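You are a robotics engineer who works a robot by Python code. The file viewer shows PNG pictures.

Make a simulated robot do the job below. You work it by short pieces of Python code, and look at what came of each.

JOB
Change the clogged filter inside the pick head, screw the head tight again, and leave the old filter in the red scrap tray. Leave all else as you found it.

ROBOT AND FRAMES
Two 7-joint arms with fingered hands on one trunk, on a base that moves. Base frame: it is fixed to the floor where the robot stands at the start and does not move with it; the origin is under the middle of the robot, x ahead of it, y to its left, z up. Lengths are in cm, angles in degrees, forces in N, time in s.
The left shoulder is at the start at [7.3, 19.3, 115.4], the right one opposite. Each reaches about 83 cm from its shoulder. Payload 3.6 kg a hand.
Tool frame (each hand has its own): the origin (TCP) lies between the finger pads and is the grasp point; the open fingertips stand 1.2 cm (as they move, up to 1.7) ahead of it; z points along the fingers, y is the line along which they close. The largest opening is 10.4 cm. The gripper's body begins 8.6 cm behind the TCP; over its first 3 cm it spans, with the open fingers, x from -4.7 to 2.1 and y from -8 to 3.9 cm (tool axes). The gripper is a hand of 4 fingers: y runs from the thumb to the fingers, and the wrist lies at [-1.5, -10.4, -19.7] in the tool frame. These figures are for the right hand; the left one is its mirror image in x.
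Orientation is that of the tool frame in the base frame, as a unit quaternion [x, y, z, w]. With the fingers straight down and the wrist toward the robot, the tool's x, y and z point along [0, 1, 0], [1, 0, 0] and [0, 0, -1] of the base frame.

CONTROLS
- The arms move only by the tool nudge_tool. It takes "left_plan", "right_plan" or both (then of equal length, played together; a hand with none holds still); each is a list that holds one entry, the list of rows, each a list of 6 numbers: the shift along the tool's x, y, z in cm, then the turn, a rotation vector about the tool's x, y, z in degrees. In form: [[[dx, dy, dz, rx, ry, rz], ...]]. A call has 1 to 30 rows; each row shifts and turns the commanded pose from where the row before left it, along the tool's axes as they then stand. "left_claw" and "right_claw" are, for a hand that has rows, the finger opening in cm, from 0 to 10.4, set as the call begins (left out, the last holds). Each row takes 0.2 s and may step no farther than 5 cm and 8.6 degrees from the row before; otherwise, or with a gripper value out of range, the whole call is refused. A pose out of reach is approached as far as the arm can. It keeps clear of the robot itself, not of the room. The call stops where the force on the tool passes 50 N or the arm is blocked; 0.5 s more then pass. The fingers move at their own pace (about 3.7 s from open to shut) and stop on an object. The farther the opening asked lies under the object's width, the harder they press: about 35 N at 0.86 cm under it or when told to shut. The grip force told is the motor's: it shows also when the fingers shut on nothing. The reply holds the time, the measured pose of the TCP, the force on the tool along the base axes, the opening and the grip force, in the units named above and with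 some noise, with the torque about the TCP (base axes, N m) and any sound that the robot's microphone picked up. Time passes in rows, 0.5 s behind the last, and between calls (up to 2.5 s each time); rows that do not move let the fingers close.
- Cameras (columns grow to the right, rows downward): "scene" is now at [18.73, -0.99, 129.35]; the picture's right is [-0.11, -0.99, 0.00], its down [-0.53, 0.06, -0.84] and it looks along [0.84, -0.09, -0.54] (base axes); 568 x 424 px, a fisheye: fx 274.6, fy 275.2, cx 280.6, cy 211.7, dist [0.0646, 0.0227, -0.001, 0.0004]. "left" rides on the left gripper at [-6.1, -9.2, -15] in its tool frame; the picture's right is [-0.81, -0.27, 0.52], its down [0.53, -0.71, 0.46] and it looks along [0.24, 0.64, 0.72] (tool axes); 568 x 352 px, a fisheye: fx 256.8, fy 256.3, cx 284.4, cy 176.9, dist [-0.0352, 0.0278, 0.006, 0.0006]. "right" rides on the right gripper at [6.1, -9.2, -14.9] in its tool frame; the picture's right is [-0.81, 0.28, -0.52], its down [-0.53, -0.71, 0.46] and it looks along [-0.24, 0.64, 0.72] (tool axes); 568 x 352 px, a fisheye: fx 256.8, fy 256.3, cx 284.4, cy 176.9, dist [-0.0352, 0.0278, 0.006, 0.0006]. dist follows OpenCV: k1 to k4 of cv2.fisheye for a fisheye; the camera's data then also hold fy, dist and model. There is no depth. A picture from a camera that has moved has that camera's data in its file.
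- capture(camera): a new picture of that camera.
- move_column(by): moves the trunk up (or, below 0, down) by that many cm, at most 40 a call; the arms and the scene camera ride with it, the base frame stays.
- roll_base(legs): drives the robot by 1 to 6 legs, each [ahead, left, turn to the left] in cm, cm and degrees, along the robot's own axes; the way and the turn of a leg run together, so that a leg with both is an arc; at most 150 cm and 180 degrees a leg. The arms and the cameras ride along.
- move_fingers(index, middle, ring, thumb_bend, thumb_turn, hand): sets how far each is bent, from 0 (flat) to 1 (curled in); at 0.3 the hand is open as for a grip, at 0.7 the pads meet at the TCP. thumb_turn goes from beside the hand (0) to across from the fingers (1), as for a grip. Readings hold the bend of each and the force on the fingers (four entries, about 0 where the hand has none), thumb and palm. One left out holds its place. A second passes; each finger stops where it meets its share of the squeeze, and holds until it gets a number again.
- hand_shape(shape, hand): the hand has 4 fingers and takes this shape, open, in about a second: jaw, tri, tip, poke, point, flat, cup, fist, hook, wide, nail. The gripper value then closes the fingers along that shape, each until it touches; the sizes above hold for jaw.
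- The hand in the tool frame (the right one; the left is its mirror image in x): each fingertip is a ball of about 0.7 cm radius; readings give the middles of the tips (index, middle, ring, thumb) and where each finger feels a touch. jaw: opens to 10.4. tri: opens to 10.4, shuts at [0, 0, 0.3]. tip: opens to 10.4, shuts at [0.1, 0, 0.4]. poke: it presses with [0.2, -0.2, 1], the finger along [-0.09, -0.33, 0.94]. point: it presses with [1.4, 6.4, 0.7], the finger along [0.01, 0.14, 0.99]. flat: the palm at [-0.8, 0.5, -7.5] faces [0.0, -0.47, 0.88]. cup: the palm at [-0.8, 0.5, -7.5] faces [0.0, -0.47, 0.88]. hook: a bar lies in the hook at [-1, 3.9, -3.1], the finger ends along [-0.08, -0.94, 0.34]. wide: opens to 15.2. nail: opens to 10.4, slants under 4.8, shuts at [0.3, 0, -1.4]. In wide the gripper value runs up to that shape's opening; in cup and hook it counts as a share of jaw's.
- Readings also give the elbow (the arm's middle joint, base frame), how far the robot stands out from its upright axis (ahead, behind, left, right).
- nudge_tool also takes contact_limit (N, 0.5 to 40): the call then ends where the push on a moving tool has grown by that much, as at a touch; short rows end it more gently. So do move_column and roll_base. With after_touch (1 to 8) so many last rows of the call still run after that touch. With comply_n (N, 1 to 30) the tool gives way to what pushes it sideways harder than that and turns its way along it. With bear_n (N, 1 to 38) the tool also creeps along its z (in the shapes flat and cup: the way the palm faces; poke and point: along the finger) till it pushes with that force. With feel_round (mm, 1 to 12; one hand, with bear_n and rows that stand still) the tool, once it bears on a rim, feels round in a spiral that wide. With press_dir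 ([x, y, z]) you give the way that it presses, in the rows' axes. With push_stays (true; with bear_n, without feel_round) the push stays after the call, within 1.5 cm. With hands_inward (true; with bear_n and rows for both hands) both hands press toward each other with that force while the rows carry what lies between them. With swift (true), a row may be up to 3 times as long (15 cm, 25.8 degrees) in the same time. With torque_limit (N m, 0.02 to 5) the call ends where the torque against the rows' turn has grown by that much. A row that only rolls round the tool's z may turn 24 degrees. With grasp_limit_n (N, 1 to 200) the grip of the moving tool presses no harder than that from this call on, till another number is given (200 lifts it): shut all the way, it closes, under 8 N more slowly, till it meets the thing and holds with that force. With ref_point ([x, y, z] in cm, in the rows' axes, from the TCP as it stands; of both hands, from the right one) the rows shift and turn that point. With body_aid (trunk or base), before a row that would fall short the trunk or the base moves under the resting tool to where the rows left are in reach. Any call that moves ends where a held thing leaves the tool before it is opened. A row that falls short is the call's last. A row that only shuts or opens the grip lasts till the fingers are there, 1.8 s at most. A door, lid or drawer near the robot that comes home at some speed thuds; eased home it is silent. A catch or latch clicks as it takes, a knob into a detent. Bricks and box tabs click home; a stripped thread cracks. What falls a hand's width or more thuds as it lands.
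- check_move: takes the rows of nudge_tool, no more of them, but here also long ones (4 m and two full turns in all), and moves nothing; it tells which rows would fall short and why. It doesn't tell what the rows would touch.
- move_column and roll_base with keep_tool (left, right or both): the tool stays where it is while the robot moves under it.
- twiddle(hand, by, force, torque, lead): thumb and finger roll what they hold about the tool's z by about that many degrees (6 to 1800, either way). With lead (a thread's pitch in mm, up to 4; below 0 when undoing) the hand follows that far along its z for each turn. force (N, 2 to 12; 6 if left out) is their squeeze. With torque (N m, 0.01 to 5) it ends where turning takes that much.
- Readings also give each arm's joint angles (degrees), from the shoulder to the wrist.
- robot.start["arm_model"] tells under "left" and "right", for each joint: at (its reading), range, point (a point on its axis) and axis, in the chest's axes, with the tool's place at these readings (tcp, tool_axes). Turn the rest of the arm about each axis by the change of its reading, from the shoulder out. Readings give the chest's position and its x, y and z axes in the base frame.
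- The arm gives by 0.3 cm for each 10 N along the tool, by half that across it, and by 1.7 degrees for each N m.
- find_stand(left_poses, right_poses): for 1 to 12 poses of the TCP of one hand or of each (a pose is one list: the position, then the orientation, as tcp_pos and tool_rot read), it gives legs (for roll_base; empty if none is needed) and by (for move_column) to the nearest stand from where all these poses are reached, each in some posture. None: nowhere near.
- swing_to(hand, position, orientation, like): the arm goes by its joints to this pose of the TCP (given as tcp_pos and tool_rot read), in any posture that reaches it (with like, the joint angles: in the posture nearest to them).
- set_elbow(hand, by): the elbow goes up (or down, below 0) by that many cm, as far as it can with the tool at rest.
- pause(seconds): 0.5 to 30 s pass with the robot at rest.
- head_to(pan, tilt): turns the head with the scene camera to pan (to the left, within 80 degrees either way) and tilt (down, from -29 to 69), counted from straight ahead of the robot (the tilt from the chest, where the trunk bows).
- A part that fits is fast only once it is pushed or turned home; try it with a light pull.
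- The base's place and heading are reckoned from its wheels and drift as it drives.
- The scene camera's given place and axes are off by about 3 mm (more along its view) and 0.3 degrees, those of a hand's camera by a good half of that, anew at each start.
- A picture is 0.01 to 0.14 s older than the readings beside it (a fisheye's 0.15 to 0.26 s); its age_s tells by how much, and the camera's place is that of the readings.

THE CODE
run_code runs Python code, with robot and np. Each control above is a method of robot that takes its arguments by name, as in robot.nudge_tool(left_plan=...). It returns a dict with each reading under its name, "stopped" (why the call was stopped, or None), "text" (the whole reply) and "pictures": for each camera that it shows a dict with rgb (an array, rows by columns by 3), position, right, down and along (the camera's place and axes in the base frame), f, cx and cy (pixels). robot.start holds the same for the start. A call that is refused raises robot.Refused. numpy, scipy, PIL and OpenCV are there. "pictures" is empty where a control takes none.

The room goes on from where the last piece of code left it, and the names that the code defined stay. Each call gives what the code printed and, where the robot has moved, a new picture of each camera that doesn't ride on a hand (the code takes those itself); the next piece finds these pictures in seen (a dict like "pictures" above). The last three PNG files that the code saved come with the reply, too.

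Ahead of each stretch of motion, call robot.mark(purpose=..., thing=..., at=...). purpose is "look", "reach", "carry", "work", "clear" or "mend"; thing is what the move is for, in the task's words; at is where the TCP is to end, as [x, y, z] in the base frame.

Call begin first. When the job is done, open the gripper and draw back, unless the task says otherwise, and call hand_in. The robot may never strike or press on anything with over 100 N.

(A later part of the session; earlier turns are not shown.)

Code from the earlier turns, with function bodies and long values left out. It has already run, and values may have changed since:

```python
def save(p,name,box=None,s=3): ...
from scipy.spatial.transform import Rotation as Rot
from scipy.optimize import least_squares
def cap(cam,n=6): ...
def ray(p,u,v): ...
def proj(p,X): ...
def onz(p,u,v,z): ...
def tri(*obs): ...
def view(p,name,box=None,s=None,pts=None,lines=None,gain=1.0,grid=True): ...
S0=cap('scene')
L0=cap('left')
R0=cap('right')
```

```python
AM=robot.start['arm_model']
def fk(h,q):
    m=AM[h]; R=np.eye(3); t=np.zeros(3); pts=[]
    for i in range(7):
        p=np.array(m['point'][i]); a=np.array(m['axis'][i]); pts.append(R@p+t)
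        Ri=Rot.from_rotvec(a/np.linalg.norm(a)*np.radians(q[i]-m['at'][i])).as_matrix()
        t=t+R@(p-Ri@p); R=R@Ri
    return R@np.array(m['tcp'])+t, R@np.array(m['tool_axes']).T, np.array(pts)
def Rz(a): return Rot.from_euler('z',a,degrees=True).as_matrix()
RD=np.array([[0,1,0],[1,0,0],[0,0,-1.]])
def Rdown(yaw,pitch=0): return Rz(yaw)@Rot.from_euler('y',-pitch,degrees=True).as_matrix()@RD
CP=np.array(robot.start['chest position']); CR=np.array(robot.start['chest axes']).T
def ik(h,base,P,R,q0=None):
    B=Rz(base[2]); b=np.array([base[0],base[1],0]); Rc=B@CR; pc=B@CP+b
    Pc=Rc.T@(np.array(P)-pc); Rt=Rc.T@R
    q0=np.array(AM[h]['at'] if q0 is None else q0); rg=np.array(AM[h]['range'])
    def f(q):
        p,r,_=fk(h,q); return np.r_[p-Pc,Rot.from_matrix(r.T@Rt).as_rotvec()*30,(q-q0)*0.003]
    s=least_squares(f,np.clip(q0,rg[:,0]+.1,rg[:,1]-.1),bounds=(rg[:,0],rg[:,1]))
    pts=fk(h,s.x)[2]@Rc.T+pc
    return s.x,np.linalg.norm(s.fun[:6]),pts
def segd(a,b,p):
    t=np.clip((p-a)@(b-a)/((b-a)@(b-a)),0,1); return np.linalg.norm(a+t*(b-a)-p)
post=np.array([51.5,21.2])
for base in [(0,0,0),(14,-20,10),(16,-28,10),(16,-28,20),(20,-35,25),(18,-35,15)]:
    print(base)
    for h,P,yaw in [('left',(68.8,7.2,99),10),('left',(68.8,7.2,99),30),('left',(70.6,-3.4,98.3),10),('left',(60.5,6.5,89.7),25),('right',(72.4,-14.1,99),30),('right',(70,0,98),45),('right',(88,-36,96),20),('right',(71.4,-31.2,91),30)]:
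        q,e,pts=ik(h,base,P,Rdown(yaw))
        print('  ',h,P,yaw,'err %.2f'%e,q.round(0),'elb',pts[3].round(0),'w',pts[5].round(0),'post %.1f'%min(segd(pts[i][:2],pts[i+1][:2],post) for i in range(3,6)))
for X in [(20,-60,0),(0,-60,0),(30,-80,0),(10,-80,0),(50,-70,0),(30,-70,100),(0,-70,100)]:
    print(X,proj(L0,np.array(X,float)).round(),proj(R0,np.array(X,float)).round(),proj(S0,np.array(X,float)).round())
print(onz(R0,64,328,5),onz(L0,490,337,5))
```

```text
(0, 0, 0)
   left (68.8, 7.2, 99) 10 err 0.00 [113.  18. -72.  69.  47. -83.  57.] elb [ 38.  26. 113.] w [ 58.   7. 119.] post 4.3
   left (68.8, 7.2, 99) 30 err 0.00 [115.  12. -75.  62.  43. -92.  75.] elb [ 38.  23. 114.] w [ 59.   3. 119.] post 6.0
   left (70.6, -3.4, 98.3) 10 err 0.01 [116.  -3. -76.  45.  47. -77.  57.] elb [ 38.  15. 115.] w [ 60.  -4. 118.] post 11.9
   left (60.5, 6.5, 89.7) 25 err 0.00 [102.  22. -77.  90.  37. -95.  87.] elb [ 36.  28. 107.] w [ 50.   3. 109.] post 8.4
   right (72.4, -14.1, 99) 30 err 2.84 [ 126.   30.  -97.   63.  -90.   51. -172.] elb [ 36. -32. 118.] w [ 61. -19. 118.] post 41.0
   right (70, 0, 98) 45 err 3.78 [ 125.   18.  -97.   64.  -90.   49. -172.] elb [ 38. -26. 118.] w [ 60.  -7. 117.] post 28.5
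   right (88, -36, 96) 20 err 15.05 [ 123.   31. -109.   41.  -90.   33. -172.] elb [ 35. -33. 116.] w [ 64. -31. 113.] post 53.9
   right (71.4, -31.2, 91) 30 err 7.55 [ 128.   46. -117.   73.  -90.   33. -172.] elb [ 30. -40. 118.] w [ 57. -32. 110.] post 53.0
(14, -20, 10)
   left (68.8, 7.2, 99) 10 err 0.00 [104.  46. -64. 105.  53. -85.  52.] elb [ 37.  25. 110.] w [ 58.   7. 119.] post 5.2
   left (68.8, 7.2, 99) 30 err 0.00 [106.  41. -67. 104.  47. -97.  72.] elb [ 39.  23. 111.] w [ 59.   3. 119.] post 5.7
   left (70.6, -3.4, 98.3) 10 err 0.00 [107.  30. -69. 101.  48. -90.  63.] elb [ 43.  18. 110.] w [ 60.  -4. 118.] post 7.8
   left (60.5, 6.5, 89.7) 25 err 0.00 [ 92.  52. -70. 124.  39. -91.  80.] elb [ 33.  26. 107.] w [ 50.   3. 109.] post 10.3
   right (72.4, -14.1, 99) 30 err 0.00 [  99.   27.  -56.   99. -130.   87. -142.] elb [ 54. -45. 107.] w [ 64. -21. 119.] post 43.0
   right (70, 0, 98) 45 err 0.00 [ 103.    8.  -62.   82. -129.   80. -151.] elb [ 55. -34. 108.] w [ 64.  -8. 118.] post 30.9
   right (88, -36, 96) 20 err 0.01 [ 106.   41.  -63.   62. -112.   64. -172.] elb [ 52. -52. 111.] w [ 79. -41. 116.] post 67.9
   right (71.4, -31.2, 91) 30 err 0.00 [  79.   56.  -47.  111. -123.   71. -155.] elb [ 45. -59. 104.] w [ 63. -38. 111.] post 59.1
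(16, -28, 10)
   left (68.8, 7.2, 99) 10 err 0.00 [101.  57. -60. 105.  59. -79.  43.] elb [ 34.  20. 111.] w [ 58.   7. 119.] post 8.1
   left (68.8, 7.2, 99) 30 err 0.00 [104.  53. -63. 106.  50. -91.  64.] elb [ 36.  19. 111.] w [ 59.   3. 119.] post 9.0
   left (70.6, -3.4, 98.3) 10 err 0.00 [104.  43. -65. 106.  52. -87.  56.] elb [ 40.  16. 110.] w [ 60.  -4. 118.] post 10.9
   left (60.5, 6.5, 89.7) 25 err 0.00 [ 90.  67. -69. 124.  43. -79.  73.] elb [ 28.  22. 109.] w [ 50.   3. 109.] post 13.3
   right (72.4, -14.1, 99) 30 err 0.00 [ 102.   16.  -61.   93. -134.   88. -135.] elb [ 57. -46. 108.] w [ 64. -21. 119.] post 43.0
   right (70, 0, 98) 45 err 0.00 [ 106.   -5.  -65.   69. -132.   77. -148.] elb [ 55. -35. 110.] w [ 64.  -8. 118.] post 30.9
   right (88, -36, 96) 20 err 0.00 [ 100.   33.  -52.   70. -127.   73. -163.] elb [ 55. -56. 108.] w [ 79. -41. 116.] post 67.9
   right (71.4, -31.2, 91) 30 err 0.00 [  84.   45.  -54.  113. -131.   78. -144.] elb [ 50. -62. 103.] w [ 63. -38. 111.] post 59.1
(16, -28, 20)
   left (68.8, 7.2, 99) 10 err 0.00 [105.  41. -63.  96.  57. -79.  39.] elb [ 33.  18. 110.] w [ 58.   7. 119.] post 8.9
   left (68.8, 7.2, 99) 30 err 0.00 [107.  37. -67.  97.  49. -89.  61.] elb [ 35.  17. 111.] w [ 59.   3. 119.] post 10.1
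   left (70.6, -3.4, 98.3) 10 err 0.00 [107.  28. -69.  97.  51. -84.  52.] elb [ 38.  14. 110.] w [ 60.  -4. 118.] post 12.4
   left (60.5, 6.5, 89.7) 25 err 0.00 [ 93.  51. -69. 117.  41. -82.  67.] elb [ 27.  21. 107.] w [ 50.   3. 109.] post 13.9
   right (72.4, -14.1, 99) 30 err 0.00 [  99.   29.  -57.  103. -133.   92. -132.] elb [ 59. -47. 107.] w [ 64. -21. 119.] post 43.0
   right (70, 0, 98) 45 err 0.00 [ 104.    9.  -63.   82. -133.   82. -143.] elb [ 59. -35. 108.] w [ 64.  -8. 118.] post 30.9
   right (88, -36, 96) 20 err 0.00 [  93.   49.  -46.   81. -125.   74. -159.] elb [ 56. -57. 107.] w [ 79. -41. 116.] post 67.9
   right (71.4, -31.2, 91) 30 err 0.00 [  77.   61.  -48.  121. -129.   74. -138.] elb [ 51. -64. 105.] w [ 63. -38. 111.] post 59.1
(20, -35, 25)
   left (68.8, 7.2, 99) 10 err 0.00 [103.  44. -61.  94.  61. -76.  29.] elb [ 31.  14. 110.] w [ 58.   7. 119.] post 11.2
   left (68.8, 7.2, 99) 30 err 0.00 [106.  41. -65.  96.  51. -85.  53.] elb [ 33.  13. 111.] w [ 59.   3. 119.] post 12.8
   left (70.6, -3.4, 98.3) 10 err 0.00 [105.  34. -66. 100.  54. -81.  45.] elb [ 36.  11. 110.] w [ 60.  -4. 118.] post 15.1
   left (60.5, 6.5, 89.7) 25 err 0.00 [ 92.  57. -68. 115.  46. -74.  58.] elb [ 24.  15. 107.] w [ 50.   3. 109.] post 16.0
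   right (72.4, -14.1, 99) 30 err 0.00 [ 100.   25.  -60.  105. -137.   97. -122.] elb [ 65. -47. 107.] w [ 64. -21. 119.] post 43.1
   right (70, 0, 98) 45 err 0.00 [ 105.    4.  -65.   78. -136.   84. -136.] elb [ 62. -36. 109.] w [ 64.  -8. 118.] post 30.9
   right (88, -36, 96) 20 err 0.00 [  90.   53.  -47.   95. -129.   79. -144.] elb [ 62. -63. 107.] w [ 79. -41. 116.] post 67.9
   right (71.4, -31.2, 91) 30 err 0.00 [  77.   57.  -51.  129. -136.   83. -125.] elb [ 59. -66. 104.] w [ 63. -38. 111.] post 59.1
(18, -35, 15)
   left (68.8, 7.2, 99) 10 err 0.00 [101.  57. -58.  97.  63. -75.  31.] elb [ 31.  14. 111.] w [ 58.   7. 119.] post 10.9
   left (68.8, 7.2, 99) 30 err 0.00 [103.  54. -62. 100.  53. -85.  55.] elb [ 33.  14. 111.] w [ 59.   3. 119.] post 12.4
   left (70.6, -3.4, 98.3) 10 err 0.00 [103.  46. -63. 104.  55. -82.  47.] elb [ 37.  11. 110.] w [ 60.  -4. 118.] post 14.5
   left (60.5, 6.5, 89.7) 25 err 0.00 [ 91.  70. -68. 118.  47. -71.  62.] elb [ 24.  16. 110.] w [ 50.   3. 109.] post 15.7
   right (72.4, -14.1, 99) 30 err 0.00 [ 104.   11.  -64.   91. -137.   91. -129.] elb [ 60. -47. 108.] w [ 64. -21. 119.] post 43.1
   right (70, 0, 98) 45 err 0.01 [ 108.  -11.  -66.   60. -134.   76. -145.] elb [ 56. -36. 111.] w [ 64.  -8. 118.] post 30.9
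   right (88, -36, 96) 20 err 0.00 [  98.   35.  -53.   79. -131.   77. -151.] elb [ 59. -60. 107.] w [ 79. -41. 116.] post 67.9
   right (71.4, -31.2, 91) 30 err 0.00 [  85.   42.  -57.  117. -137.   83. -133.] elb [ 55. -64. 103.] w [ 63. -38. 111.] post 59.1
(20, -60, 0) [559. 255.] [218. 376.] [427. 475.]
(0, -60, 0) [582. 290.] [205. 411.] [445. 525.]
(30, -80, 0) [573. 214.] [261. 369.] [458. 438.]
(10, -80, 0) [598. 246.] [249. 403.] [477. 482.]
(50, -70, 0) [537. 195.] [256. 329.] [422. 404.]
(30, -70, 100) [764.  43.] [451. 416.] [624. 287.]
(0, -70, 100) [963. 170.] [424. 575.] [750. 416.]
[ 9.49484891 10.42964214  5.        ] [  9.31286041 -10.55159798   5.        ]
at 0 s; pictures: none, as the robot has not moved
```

```python
robot.mark(purpose='look',thing='floor to the right, on the way to the pick head',at=robot.start['right_tcp_pos'])
st=robot.head_to(pan=-60,tilt=35); print(st['text'])
```

```text
t: 1.6
left_tcp_pos: [46.61, 13.23, 114.6]
left_tool_rot: [0.707, 0.707, 0.0, 0.0]
left_wrist_force: [0.8, 0.3, -0.8]
left_wrist_torque: [0.0, 0.04, -0.01]
left_opening: 10.35
left_grasp_force: 0.1
left_shape: jaw
left_bend: [0.3, 0.3, 0.3, 0.3, 0.97]
left_finger forces: [0.1, 0.1, 0.0, 0.0, 0.0, 0.0]
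left_fingertips: [[-0.66, 5.81, 0.33], [1.14, 5.89, 0.38], [2.8, 5.94, 0.05], [-0.07, -5.84, 0.26]]
left_joint angles: [121.2, 41.9, -52.3, 120.7, 73.3, -112.8, 66.9]
left_elbow: [32.35, 38.39, 118.33]
right_tcp_pos: [45.77, -19.48, 108.96]
right_tool_rot: [0.707, 0.708, 0.0, 0.0]
right_wrist_force: [-0.2, -0.1, 0.2]
right_wrist_torque: [-0.02, -0.01, 0.01]
right_opening: 10.39
right_grasp_force: 0.0
right_shape: jaw
right_bend: [0.3, 0.3, 0.3, 0.3, 0.97]
right_finger forces: [0.1, 0.1, 0.0, 0.0, 0.1, 0.1]
right_fingertips: [[0.65, 5.8, 0.24], [-1.06, 5.9, 0.41], [-2.75, 5.87, 0.06], [-0.05, -5.89, 0.22]]
right_joint angles: [101.4, 52.4, -38.6, 129.5, -112.3, 110.7, -121.5]
right_elbow: [27.49, -42.96, 111.4]
trunk travel left (down, up): [-38.8, 14.8]
robot x, y, heading: [0.01, 0.04, -0.1]
stands out: [54.2, 26.2, 45.9, 50.4]
chest position: [5.42, 0.04, 116.38]
chest axes: [[0.873, 0.0, -0.4877], [0.0, 1.0, 0.0], [0.4877, 0.0, 0.873]]
head pan, tilt: [-60.1, 35.0]
at 2 s; pictures: scene
```

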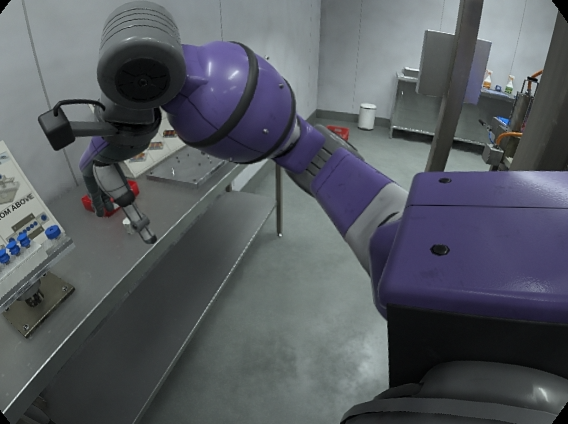

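```python
S1=cap('scene'); print(S1['position'])
for uv in [(428,165),(446,165),(460,5),(482,5),(512,165),(545,60),(566,160),(280,237),(395,138),(490,160)]:
    o,d=ray(S1,*uv); print(uv,'az',np.degrees(np.arctan2(d[1],d[0])).round(1),'el',np.degrees(np.arcsin(d[2])).round(1),onz(S1,*uv,0).round(0))
view(S1,'a.png',(380,0,568,220),gain=1.4)
view(S1,'b.png',(0,100,260,350),gain=1.4)
```

```text
[ 14.24  -7.63 128.95]
(428, 165) az -92.4 el -21.1 [   0. -342.    0.]
(446, 165) az -96.0 el -20.1 [ -22. -358.    0.]
(460, 5) az -92.2 el 8.7 [ 46. 836.   0.]
(482, 5) az -95.8 el 9.2 [ 95. 784.   0.]
(512, 165) az -108.0 el -16.0 [-125. -436.    0.]
(545, 60) az -107.7 el 2.5 [ 895. 2751.    0.]
(566, 160) az -116.4 el -11.6 [-265. -571.    0.]
(280, 237) az -59.9 el -40.3 [  91. -139.    0.]
(395, 138) az -84.4 el -17.4 [  54. -416.    0.]
(490, 160) az -103.9 el -16.6 [ -90. -429.    0.]
a.png box [380, 0, 568, 220] scale 4
b.png box [0, 100, 260, 350] scale 4
at 2 s; pictures: a.png, b.png
```

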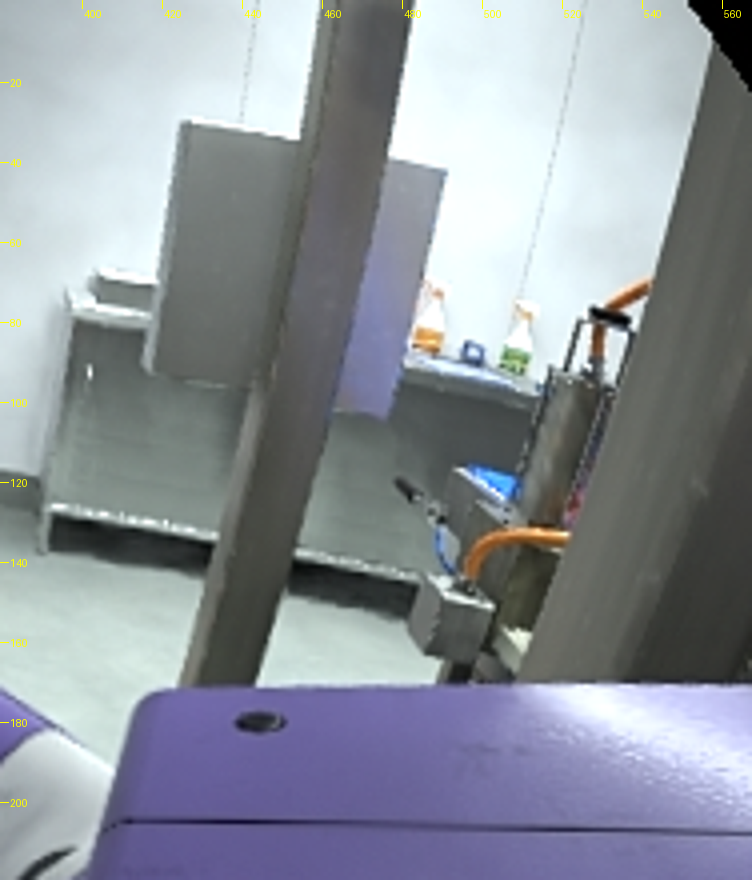

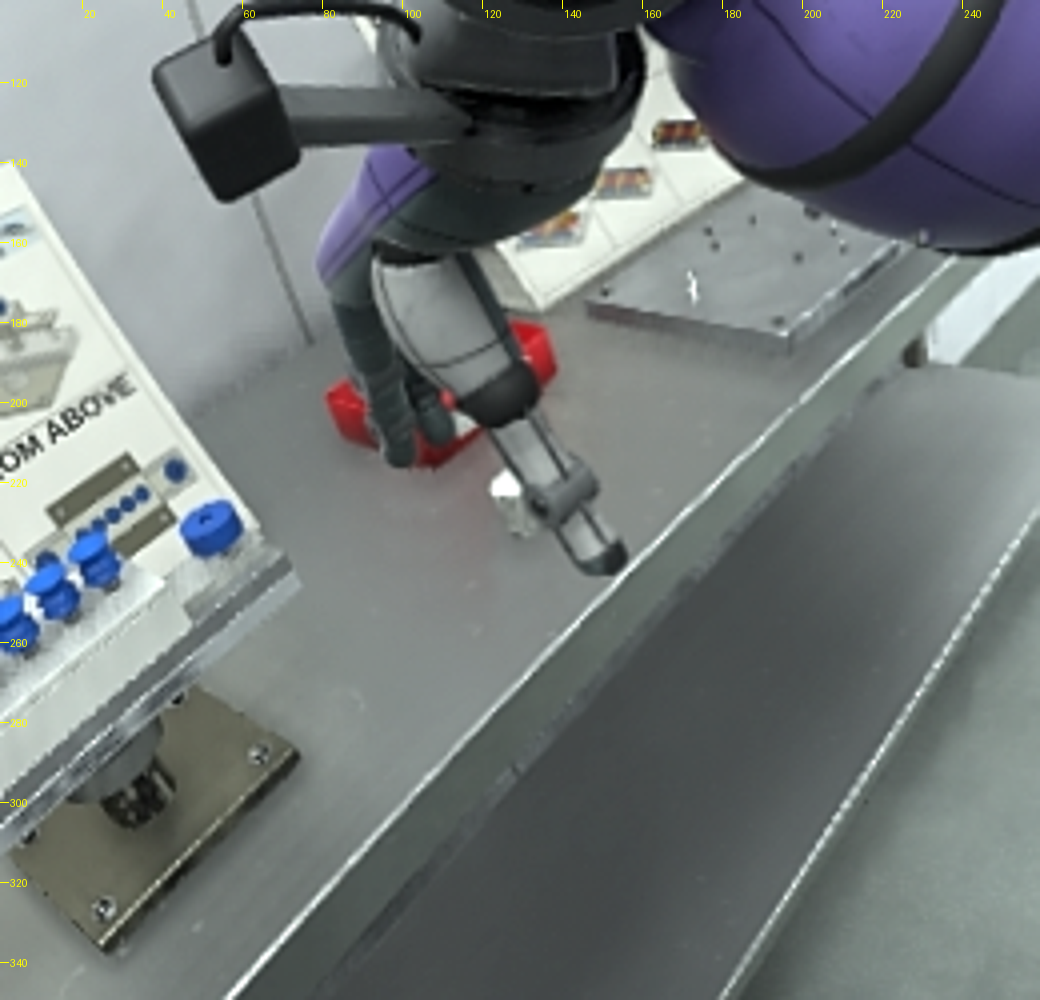

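```python
def show(r,hs=('left','right')):
    print('t',r['t'],'stopped',r['stopped'],'base',r['robot x, y, heading'],'chest',r['chest position'])
    for h in hs:
        print(h,r[h+'_tcp_pos'],r[h+'_tool_rot'],'F',r[h+'_wrist_force'],'T',r[h+'_wrist_torque'],'open',r[h+'_opening'],'grip',r[h+'_grasp_force'],r[h+'_shape'])
        print('    ff',r[h+'_finger forces'],'tips',r[h+'_fingertips'],'bend',r[h+'_bend'])
        print('    q',r[h+'_joint angles'],'elb',r[h+'_elbow'])
    std=set(robot.start.keys())
    for ln in r['text'].split('\n'):
        if ln.split(':')[0] not in std: print('  >>',ln)
robot.mark(purpose='reach',thing='pick head',at=[69.7,-33.3,109])
st=robot.roll_base(legs=[[12*.45,-38.8*.45,25*.45]]); show(st)
S2=cap('scene'); print(S2['position']); view(S2,'a.png',s=2,gain=1.3)
```

```text
t 3.6 stopped None base [7.15, -16.86, 11.6] chest [12.62, -15.75, 116.37]
left [50.37, 5.41, 114.64] [0.632, 0.775, 0.0, -0.001] F [-1.5, -0.5, -0.2] T [0.04, -0.01, 0.0] open 10.35 grip 0.1 jaw
    ff [0.0, 0.0, 0.0, 0.0, 0.1, 0.0] tips [[-0.66, 5.81, 0.33], [1.14, 5.89, 0.38], [2.8, 5.94, 0.05], [-0.07, -5.84, 0.26]] bend [0.3, 0.3, 0.3, 0.3, 0.97]
    q [121.2, 41.9, -52.3, 120.7, 73.3, -112.8, 66.9] elb [30.68, 27.52, 117.89]
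right [55.95, -26.78, 108.76] [0.632, 0.775, 0.0, -0.001] F [-0.4, 0.2, -0.7] T [0.03, 0.0, 0.04] open 10.39 grip 0.1 jaw
    ff [0.0, 0.0, 0.1, 0.0, 0.0, 0.0] tips [[0.65, 5.8, 0.24], [-1.06, 5.9, 0.41], [-2.75, 5.87, 0.06], [-0.05, -5.89, 0.22]] bend [0.3, 0.3, 0.3, 0.3, 0.97]
    q [101.4, 52.4, -38.6, 129.5, -112.3, 110.7, -121.5] elb [42.81, -53.38, 111.14]
[ 22.79 -21.51 128.93]
a.png box [0, 0, 568, 424] scale 2
at 4 s; pictures: scene, a.png
```

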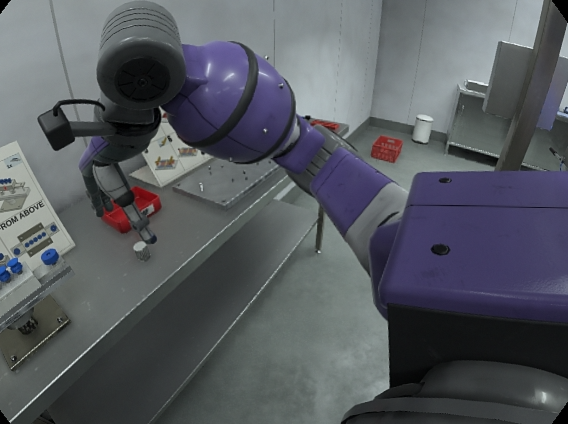

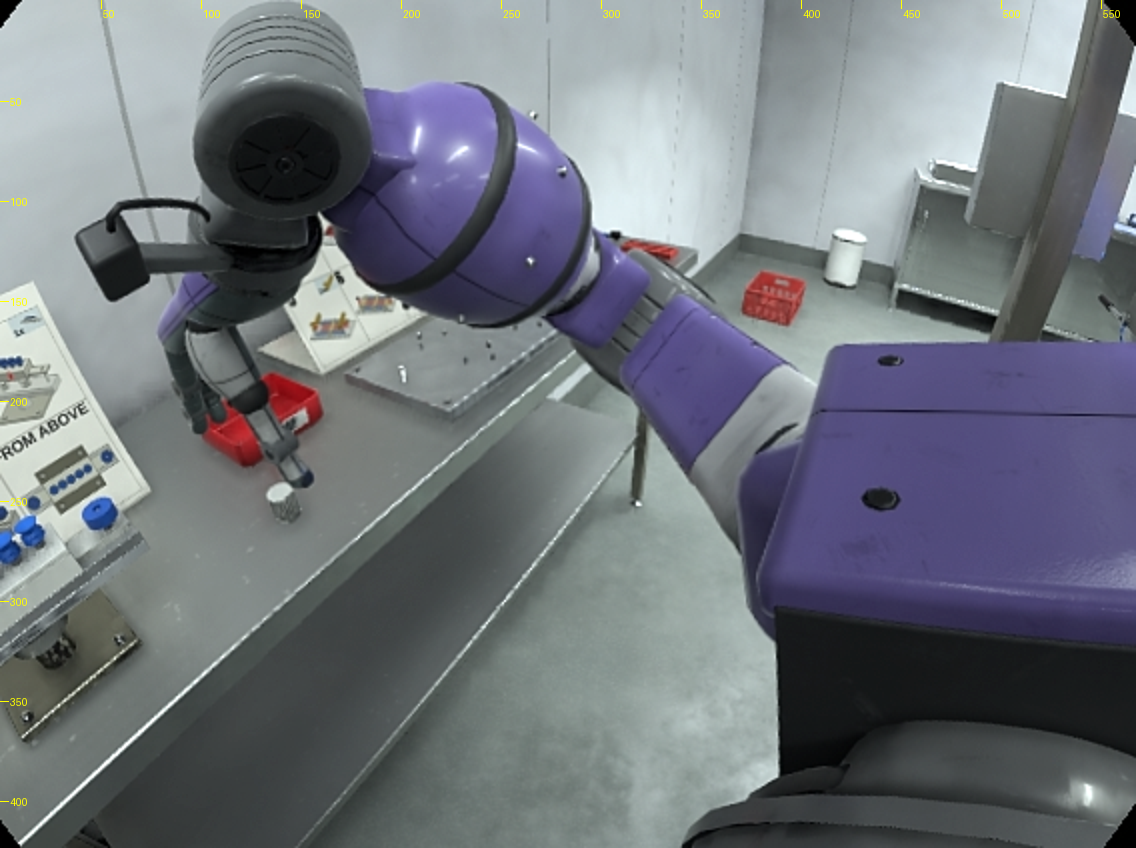

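```python
print('panel TL',tri((S1,425,30),(S2,499,41)))
print('panel BL',tri((S1,416,92),(S2,483,109)))
def az2(a,b):
    (o1,d1),(o2,d2)=ray(*a),ray(*b); t=np.linalg.solve(np.c_[d1[:2],-d2[:2]],(o2-o1)[:2]); return (o1+t[0]*d1).round(0)
print('post',az2((S1,426,168),(S2,495,168)),az2((S1,444,168),(S2,520,168)))
```

```text
panel TL (array([  32.38, -326.59,  149.02]), [0.1, 0.1])
panel BL (array([  32.16, -336.21,   83.08]), [0.02, 0.02])
post [   2. -333.   -1.] [ -11. -256.   34.]
at 4 s; pictures: none, as the robot has not moved
```

```python
robot.mark(purpose='reach',thing='pick head',at=[69.7,-33.3,109])
st=robot.roll_base(legs=[[12*.55,-38.8*.55,13.4]]); show(st,())
st=robot.head_to(pan=3,tilt=40); show(st)
S3=cap('scene');L3=cap('left');R3=cap('right')
view(S3,'a.png',(150,110,450,300),gain=1.3);view(L3,'b.png',s=2,gain=1.3);view(R3,'c.png',s=2,gain=1.4)
```

```text
t 6.0 stopped None base [20.04, -34.88, 25.4] chest [25.23, -32.7, 116.36]
t 7.7 stopped None base [20.0, -34.85, 25.4] chest [25.0, -32.61, 116.45]
left [56.54, -3.22, 114.59] [0.536, 0.844, 0.0, -0.001] F [0.2, -0.3, 0.3] T [0.02, 0.01, -0.01] open 10.35 grip 0.0 jaw
    ff [0.0, 0.1, 0.0, 0.0, 0.0, 0.1] tips [[-0.66, 5.81, 0.33], [1.14, 5.89, 0.38], [2.8, 5.94, 0.05], [-0.07, -5.84, 0.26]] bend [0.3, 0.3, 0.3, 0.3, 0.97]
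    q [121.2, 41.9, -52.3, 120.7, 73.3, -112.8, 66.9] elb [32.71, 13.23, 118.12]
right [69.54, -33.26, 108.77] [0.536, 0.844, 0.0, 0.0] F [-0.7, 0.2, -0.2] T [0.01, -0.02, -0.03] open 10.39 grip 0.0 jaw
    ff [0.0, 0.0, 0.0, 0.0, 0.1, 0.0] tips [[0.65, 5.8, 0.24], [-1.06, 5.9, 0.41], [-2.75, 5.87, 0.06], [-0.05, -5.89, 0.22]] bend [0.3, 0.3, 0.3, 0.3, 0.97]
    q [101.4, 52.4, -38.6, 129.5, -112.3, 110.7, -121.5] elb [63.18, -61.93, 111.21]
a.png box [150, 110, 450, 300] scale 4
b.png box [0, 0, 568, 352] scale 2
c.png box [0, 0, 568, 352] scale 2
at 8 s; pictures: scene, a.png, b.png, c.png
```

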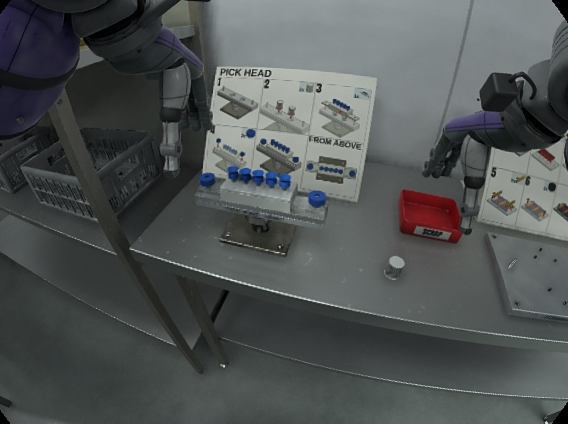

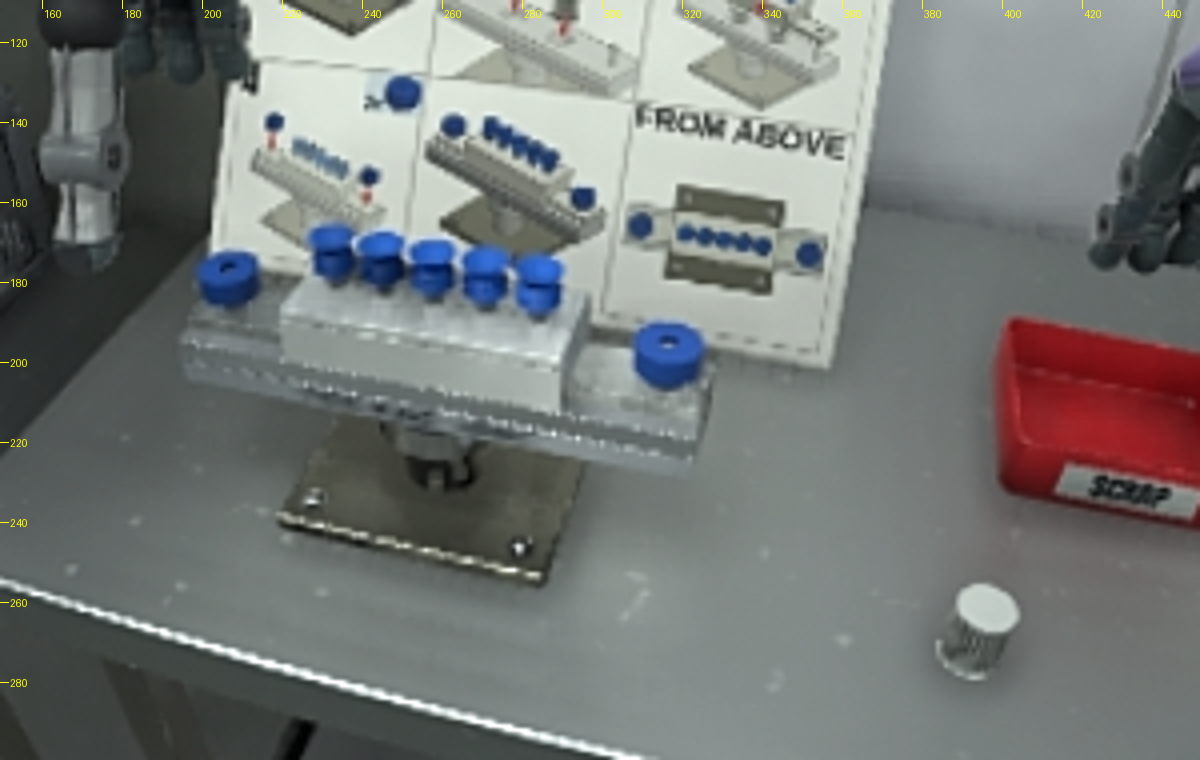

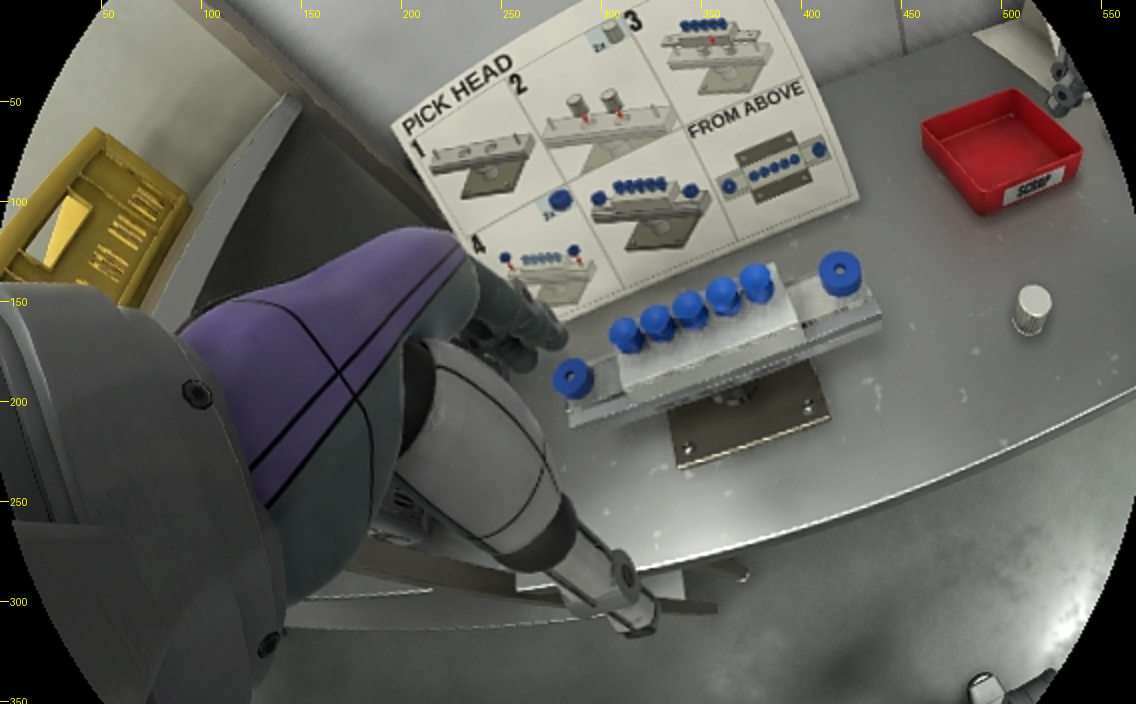

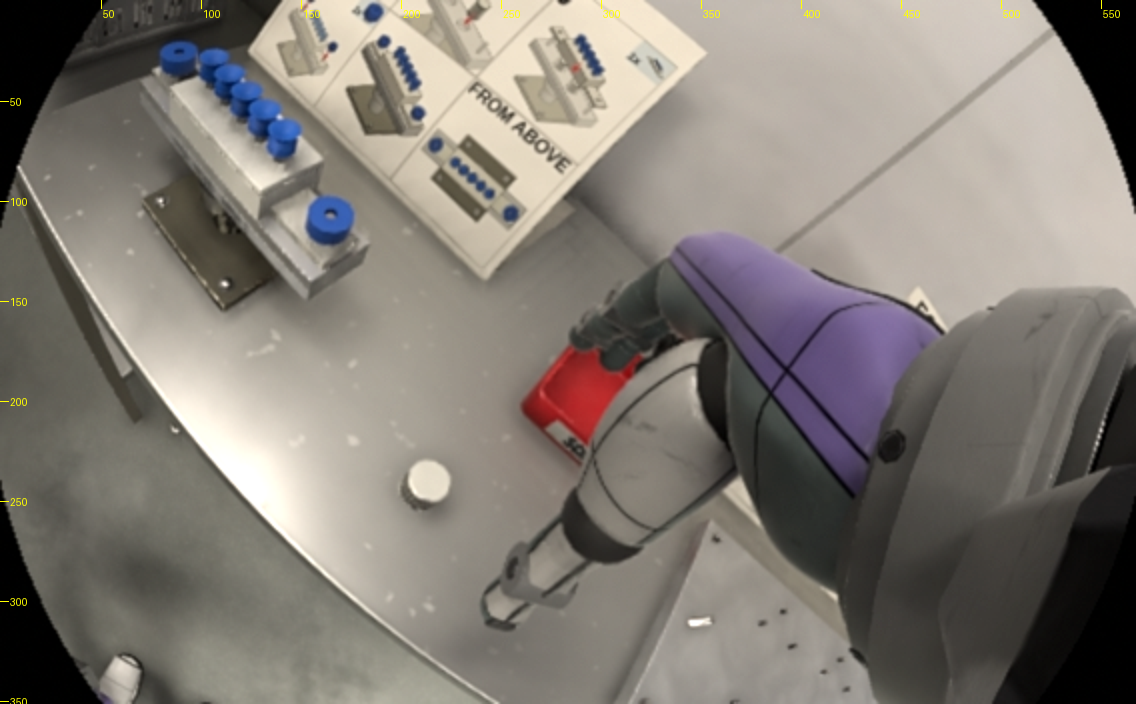

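```python
view(S3,'a.png',(190,160,340,260),s=9,gain=1.3);view(L3,'b.png',(270,115,450,240),s=7,gain=1.3);view(R3,'c.png',(60,15,200,160),s=7,gain=1.3)
```

```text
a.png box [190, 160, 340, 260] scale 9
b.png box [270, 115, 450, 240] scale 7
c.png box [60, 15, 200, 160] scale 7
at 8 s; pictures: a.png, b.png, c.png
```

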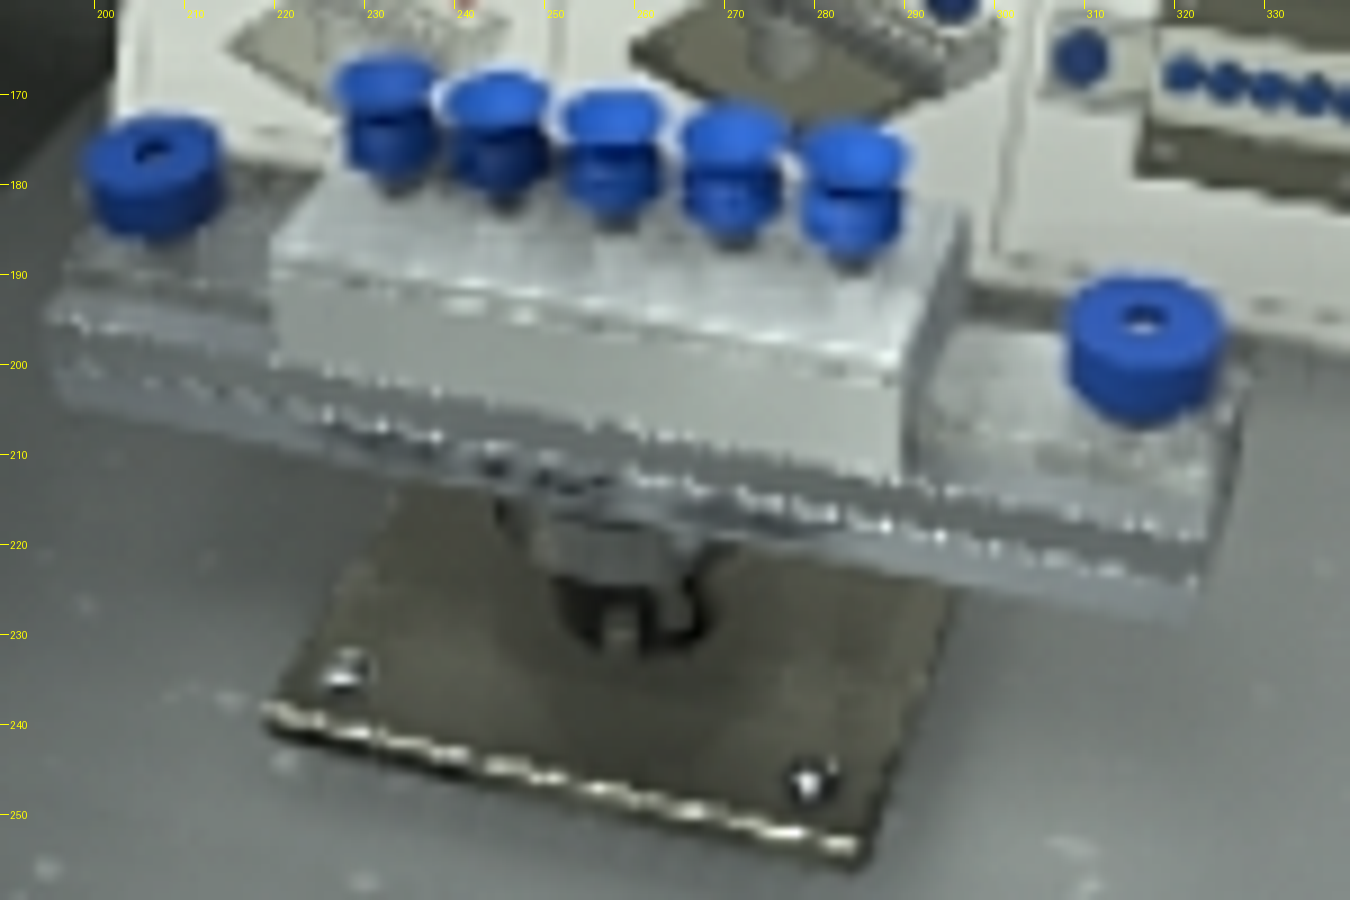

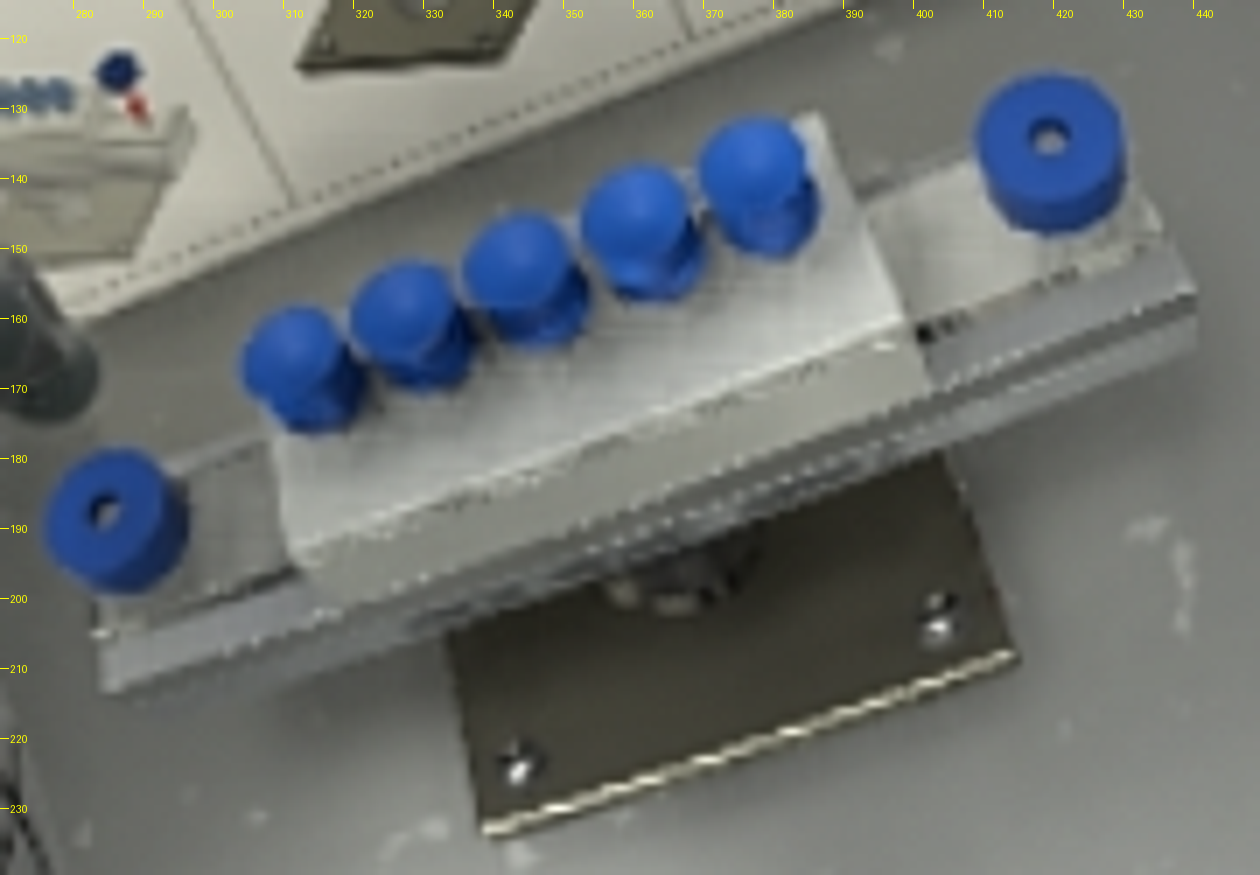

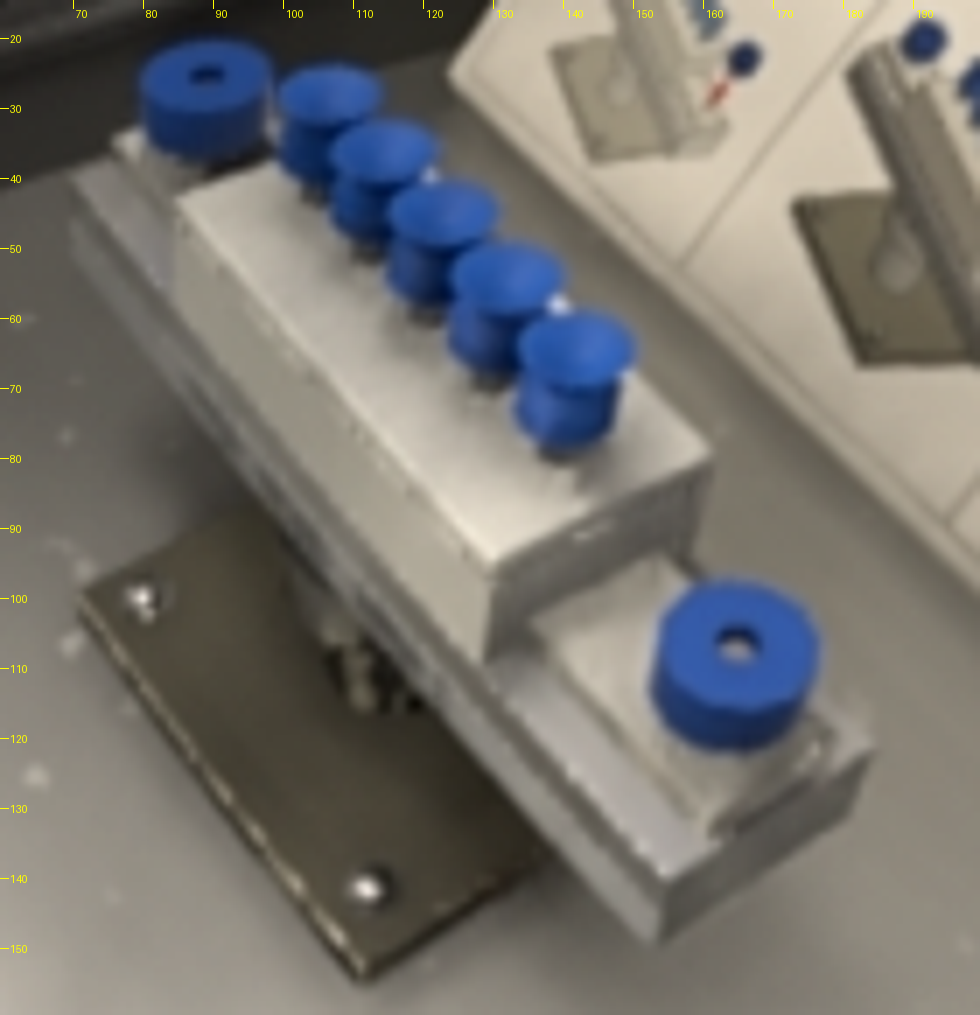

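```python
def px(p,box,s): return lambda x,y:(p,x/s+box[0]-.5,y/s+box[1]-.5)
s_=px(S3,(190,160),9); l_=px(L3,(270,115),7); r_=px(R3,(60,15),7)
OBS={'nutL':[s_(154,150),l_(106,511),r_(207,75)],'nutR':[s_(1144,319),l_(1049,135),r_(739,642)],
'cup1':[s_(387,81),l_(295,355),r_(331,96)],'cup3':[s_(614,117),l_(517,263),r_(443,215)],'cup5':[s_(855,155),l_(752,168),r_(577,350)],
'blkFL':[s_(272,262),l_(292,550),r_(174,203)],'blkFR':[s_(903,375),l_(910,330),r_(495,568)],'blkBR':[s_(970,212),l_(821,110),r_(713,453)],
'blkFRb':[s_(902,477),l_(927,388),r_(485,660)],
'bodyFR':[s_(1208,543),l_(1196,287),r_(667,880)],'bodyFL':[s_(47,296),l_(102,693),r_(72,180)],'bodyFRb':[s_(1197,622),l_(1195,345),r_(657,945)],
'plFL':[s_(262,712),l_(480,833),r_(76,597)],'plFR':[s_(867,850),l_(1019,656),r_(362,972)],
'earFR':[l_(1162,228),r_(708,825)],'earFL':[l_(92,633),r_(112,140)]}
A0=np.radians(10.); NN=np.array([np.cos(A0),np.sin(A0),0]); LL=np.array([-np.sin(A0),np.cos(A0),0])
def nl(X): X=np.array(X); return np.array([X@NN,X@LL,X[2]]).round(2)
def W(n,l,z): return n*NN+l*LL+np.array([0,0,z])
for k,o in OBS.items():
    X,e=tri(*o); X2,e2=tri(*o[-2:]); print(k,X,e,nl(X),'| hands',X2,e2,nl(X2))
print('filter',tri((L3,517,148.5),(R3,214,240),px(S3,(150,110),4)(987,608)))
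for k in ('nutL','nutR'):
    X=tri(*OBS[k])[0]; print([np.linalg.norm(X-p['position']) for p in (S3,L3,R3)])
```

```text
nutL [68.7   7.06 99.84] [0.24, 0.25, 0.08] [68.88 -4.98 99.84] | hands [68.8   7.53 99.44] [0.02, 0.02] [69.06 -4.53 99.44]
nutR [ 72.85 -14.22  99.98] [0.19, 0.15, 0.06] [ 69.27 -26.65  99.98] | hands [ 72.9  -14.09  99.8 ] [0.01, 0.01] [ 69.35 -26.53  99.8 ]
cup1 [ 69.87   1.21 102.47] [0.22, 0.21, 0.09] [ 69.02 -10.94 102.47] | hands [ 69.96   1.54 102.15] [0.01, 0.01] [ 69.16 -10.63 102.15]
cup3 [ 70.85  -3.57 102.43] [0.26, 0.22, 0.12] [ 69.15 -15.82 102.43] | hands [ 70.93  -3.27 102.12] [0.04, 0.04] [ 69.28 -15.54 102.12]
cup5 [ 71.78  -8.42 102.48] [0.25, 0.21, 0.1] [ 69.23 -20.76 102.48] | hands [ 71.86  -8.19 102.2 ] [0.02, 0.02] [ 69.35 -20.54 102.2 ]
blkFL [66.93  2.45 99.63] [0.26, 0.22, 0.09] [66.34 -9.21 99.63] | hands [66.96  2.75 99.44] [0.05, 0.05] [66.42 -8.92 99.44]
blkFR [ 69.46 -10.66  99.64] [0.24, 0.26, 0.08] [ 66.55 -22.56  99.64] | hands [ 69.5  -10.46  99.42] [0.12, 0.12] [ 66.63 -22.37  99.42]
blkBR [74.65 -9.63 99.98] [0.2, 0.14, 0.1] [ 71.84 -22.45  99.98] | hands [74.68 -9.49 99.88] [0.05, 0.05] [ 71.9  -22.31  99.88]
blkFRb [ 69.5  -10.65  97.15] [0.26, 0.23, 0.08] [ 66.59 -22.56  97.15] | hands [ 69.53 -10.46  96.95] [0.08, 0.08] [ 66.66 -22.37  96.95]
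bodyFR [ 70.5  -16.69  97.16] [0.24, 0.18, 0.07] [ 66.53 -28.68  97.16] | hands [ 70.52 -16.55  97.  ] [0.04, 0.04] [ 66.57 -28.54  97.  ]
bodyFL [65.67  8.28 97.2 ] [0.45, 0.46, 0.31] [66.11 -3.25 97.2 ] | hands [65.84  9.34 96.1 ] [0.01, 0.01] [66.46 -2.23 96.1 ]
bodyFRb [ 70.55 -16.65  94.95] [0.28, 0.27, 0.05] [ 66.59 -28.65  94.95] | hands [ 70.62 -16.47  94.63] [0.1, 0.1] [ 66.69 -28.48  94.63]
plFL [63.81  2.08 89.41] [0.22, 0.23, 0.07] [63.2  -9.03 89.41] | hands [63.84  2.43 88.93] [0.02, 0.02] [63.29 -8.69 88.93]
plFR [ 66.35 -11.57  89.8 ] [0.31, 0.31, 0.06] [ 63.33 -22.92  89.8 ] | hands [ 66.38 -11.32  89.39] [0.11, 0.11] [ 63.41 -22.67  89.39]
earFR [ 71.62 -16.1   97.56] [0.04, 0.04] [ 67.74 -28.29  97.56] | hands [ 71.62 -16.1   97.56] [0.04, 0.04] [ 67.74 -28.29  97.56]
earFL [66.85  9.02 97.24] [0.03, 0.03] [67.4  -2.73 97.24] | hands [66.85  9.02 97.24] [0.03, 0.03] [67.4  -2.73 97.24]
filter (array([ 71.53, -30.69,  92.5 ]), [0.11, 0.14, 0.21])
[np.float64(54.74884199688612), np.float64(39.892930451397014), np.float64(46.47728154700961)]
[np.float64(47.801301237518636), np.float64(36.87526813461834), np.float64(32.66110530891446)]
at 8 s; pictures: none, as the robot has not moved
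```

```python
from scipy.spatial.transform import Slerp
def pose(h,r=None):
    r=r or st; return np.array(r[h+'_tcp_pos'],float),Rot.from_quat(r[h+'_tool_rot']).as_matrix()
def smooth(pts,rad=4.):
    pts=[np.array(p,float) for p in pts]; out=[pts[0]]
    for i in range(1,len(pts)-1):
        a,b,c=pts[i-1:i+2]; la,lc=np.linalg.norm(b-a),np.linalg.norm(c-b)
        p0=b+(a-b)*min(rad/la,.5); p2=b+(c-b)*min(rad/lc,.5)
        out+=[(1-t)**2*p0+2*t*(1-t)*b+t*t*p2 for t in np.linspace(0,1,12)]
    out.append(pts[-1]); out=np.array(out); s=np.r_[0,np.cumsum(np.linalg.norm(np.diff(out,axis=0),axis=1))]
    return out,s
def ease(n):
    t=(np.arange(n)+.5)/n; v=np.minimum(1,np.minimum(t,1-t)/.3+.1); return np.cumsum(v)/v.sum()
def mkrows(spec,step=3.5,rstep=6.,n=None,rad=4.,hold=0):
    info={}; N=1
    for h,(wps,R1) in spec.items():
        P0,R0=pose(h); R1=R0 if R1 is None else R1
        path,s=smooth([P0]+list(wps),rad); ang=np.degrees(Rot.from_matrix(R0.T@R1).magnitude())
        N=max(N,int(np.ceil(1.36*s[-1]/step)),int(np.ceil(1.36*ang/rstep))); info[h]=(P0,R0,R1,path,s)
    N=min(n or N,30-hold); out={}
    for h,(P0,R0,R1,path,s) in info.items():
        sl=Slerp([0,1],Rot.from_matrix([R0,R1])); rows=[];P,R=P0,R0
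        for u in np.clip(ease(N),0,1):
            Pn=np.array([np.interp(u*s[-1],s,path[:,k]) for k in range(3)]); Rn=sl(u).as_matrix()
            rows.append([float(x) for x in np.r_[R.T@(Pn-P),Rot.from_matrix(R.T@Rn).as_rotvec(degrees=True)]]); P,R=Pn,Rn
        out[h+'_plan']=[rows+[[0.]*6]*hold]
    return out
def go(spec,step=3.5,rstep=6.,n=None,rad=4.,hold=0,quiet=False,**kw):
    global st
    st=robot.nudge_tool(**mkrows(spec,step,rstep,n,rad,hold),**kw)
    if not quiet: show(st,tuple(spec))
    return st['stopped']
def still(h,n=1,**kw):
    global st
    st=robot.nudge_tool(**{h+'_plan':[[[0.]*6]*n]},**kw); show(st,(h,)); return st['stopped']
def chk(spec,**kw):
    print(robot.check_move(**mkrows(spec,**kw))['text'])
def mark(p,t,at): robot.mark(purpose=p,thing=t,at=[round(float(x),2) for x in at])
nutR=np.array([72.87,-14.15,99.8]); nutL=np.array([68.75,7.3,99.75])
sp={'right':([nutR+[0,0,4.5]],Rdown(15))}
chk(sp)
mark('reach','right thumb nut of the pick head',nutR+[0,0,.3])
st=robot.hand_shape(shape='tip',hand='right'); show(st,('right',))
```

```text
every row is in reach
right fingertips at the last pose, as now bent (base frame): [[78.4, -12.0, 104.1], [78.9, -13.6, 104.0], [79.4, -15.3, 104.4], [67.3, -15.6, 104.2]]
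t 8.6 stopped None base [20.0, -34.85, 25.4] chest [25.0, -32.61, 116.45]
right [69.54, -33.26, 108.77] [0.536, 0.844, 0.0, 0.0] F [-0.4, 0.0, 0.2] T [0.03, -0.01, 0.03] open 10.3 grip 0.1 tip
    ff [0.0, 0.0, 0.1, 0.0, 0.1, 0.0] tips [[0.13, 5.74, 0.31], [-0.92, -0.34, -4.6], [-2.53, -0.66, -5.25], [-0.05, -5.89, 0.22]] bend [0.31, 0.92, 0.93, 0.3, 0.97]
    q [101.4, 52.4, -38.6, 129.5, -112.3, 110.7, -121.5] elb [63.18, -61.93, 111.21]
at 9 s; pictures: scene
```

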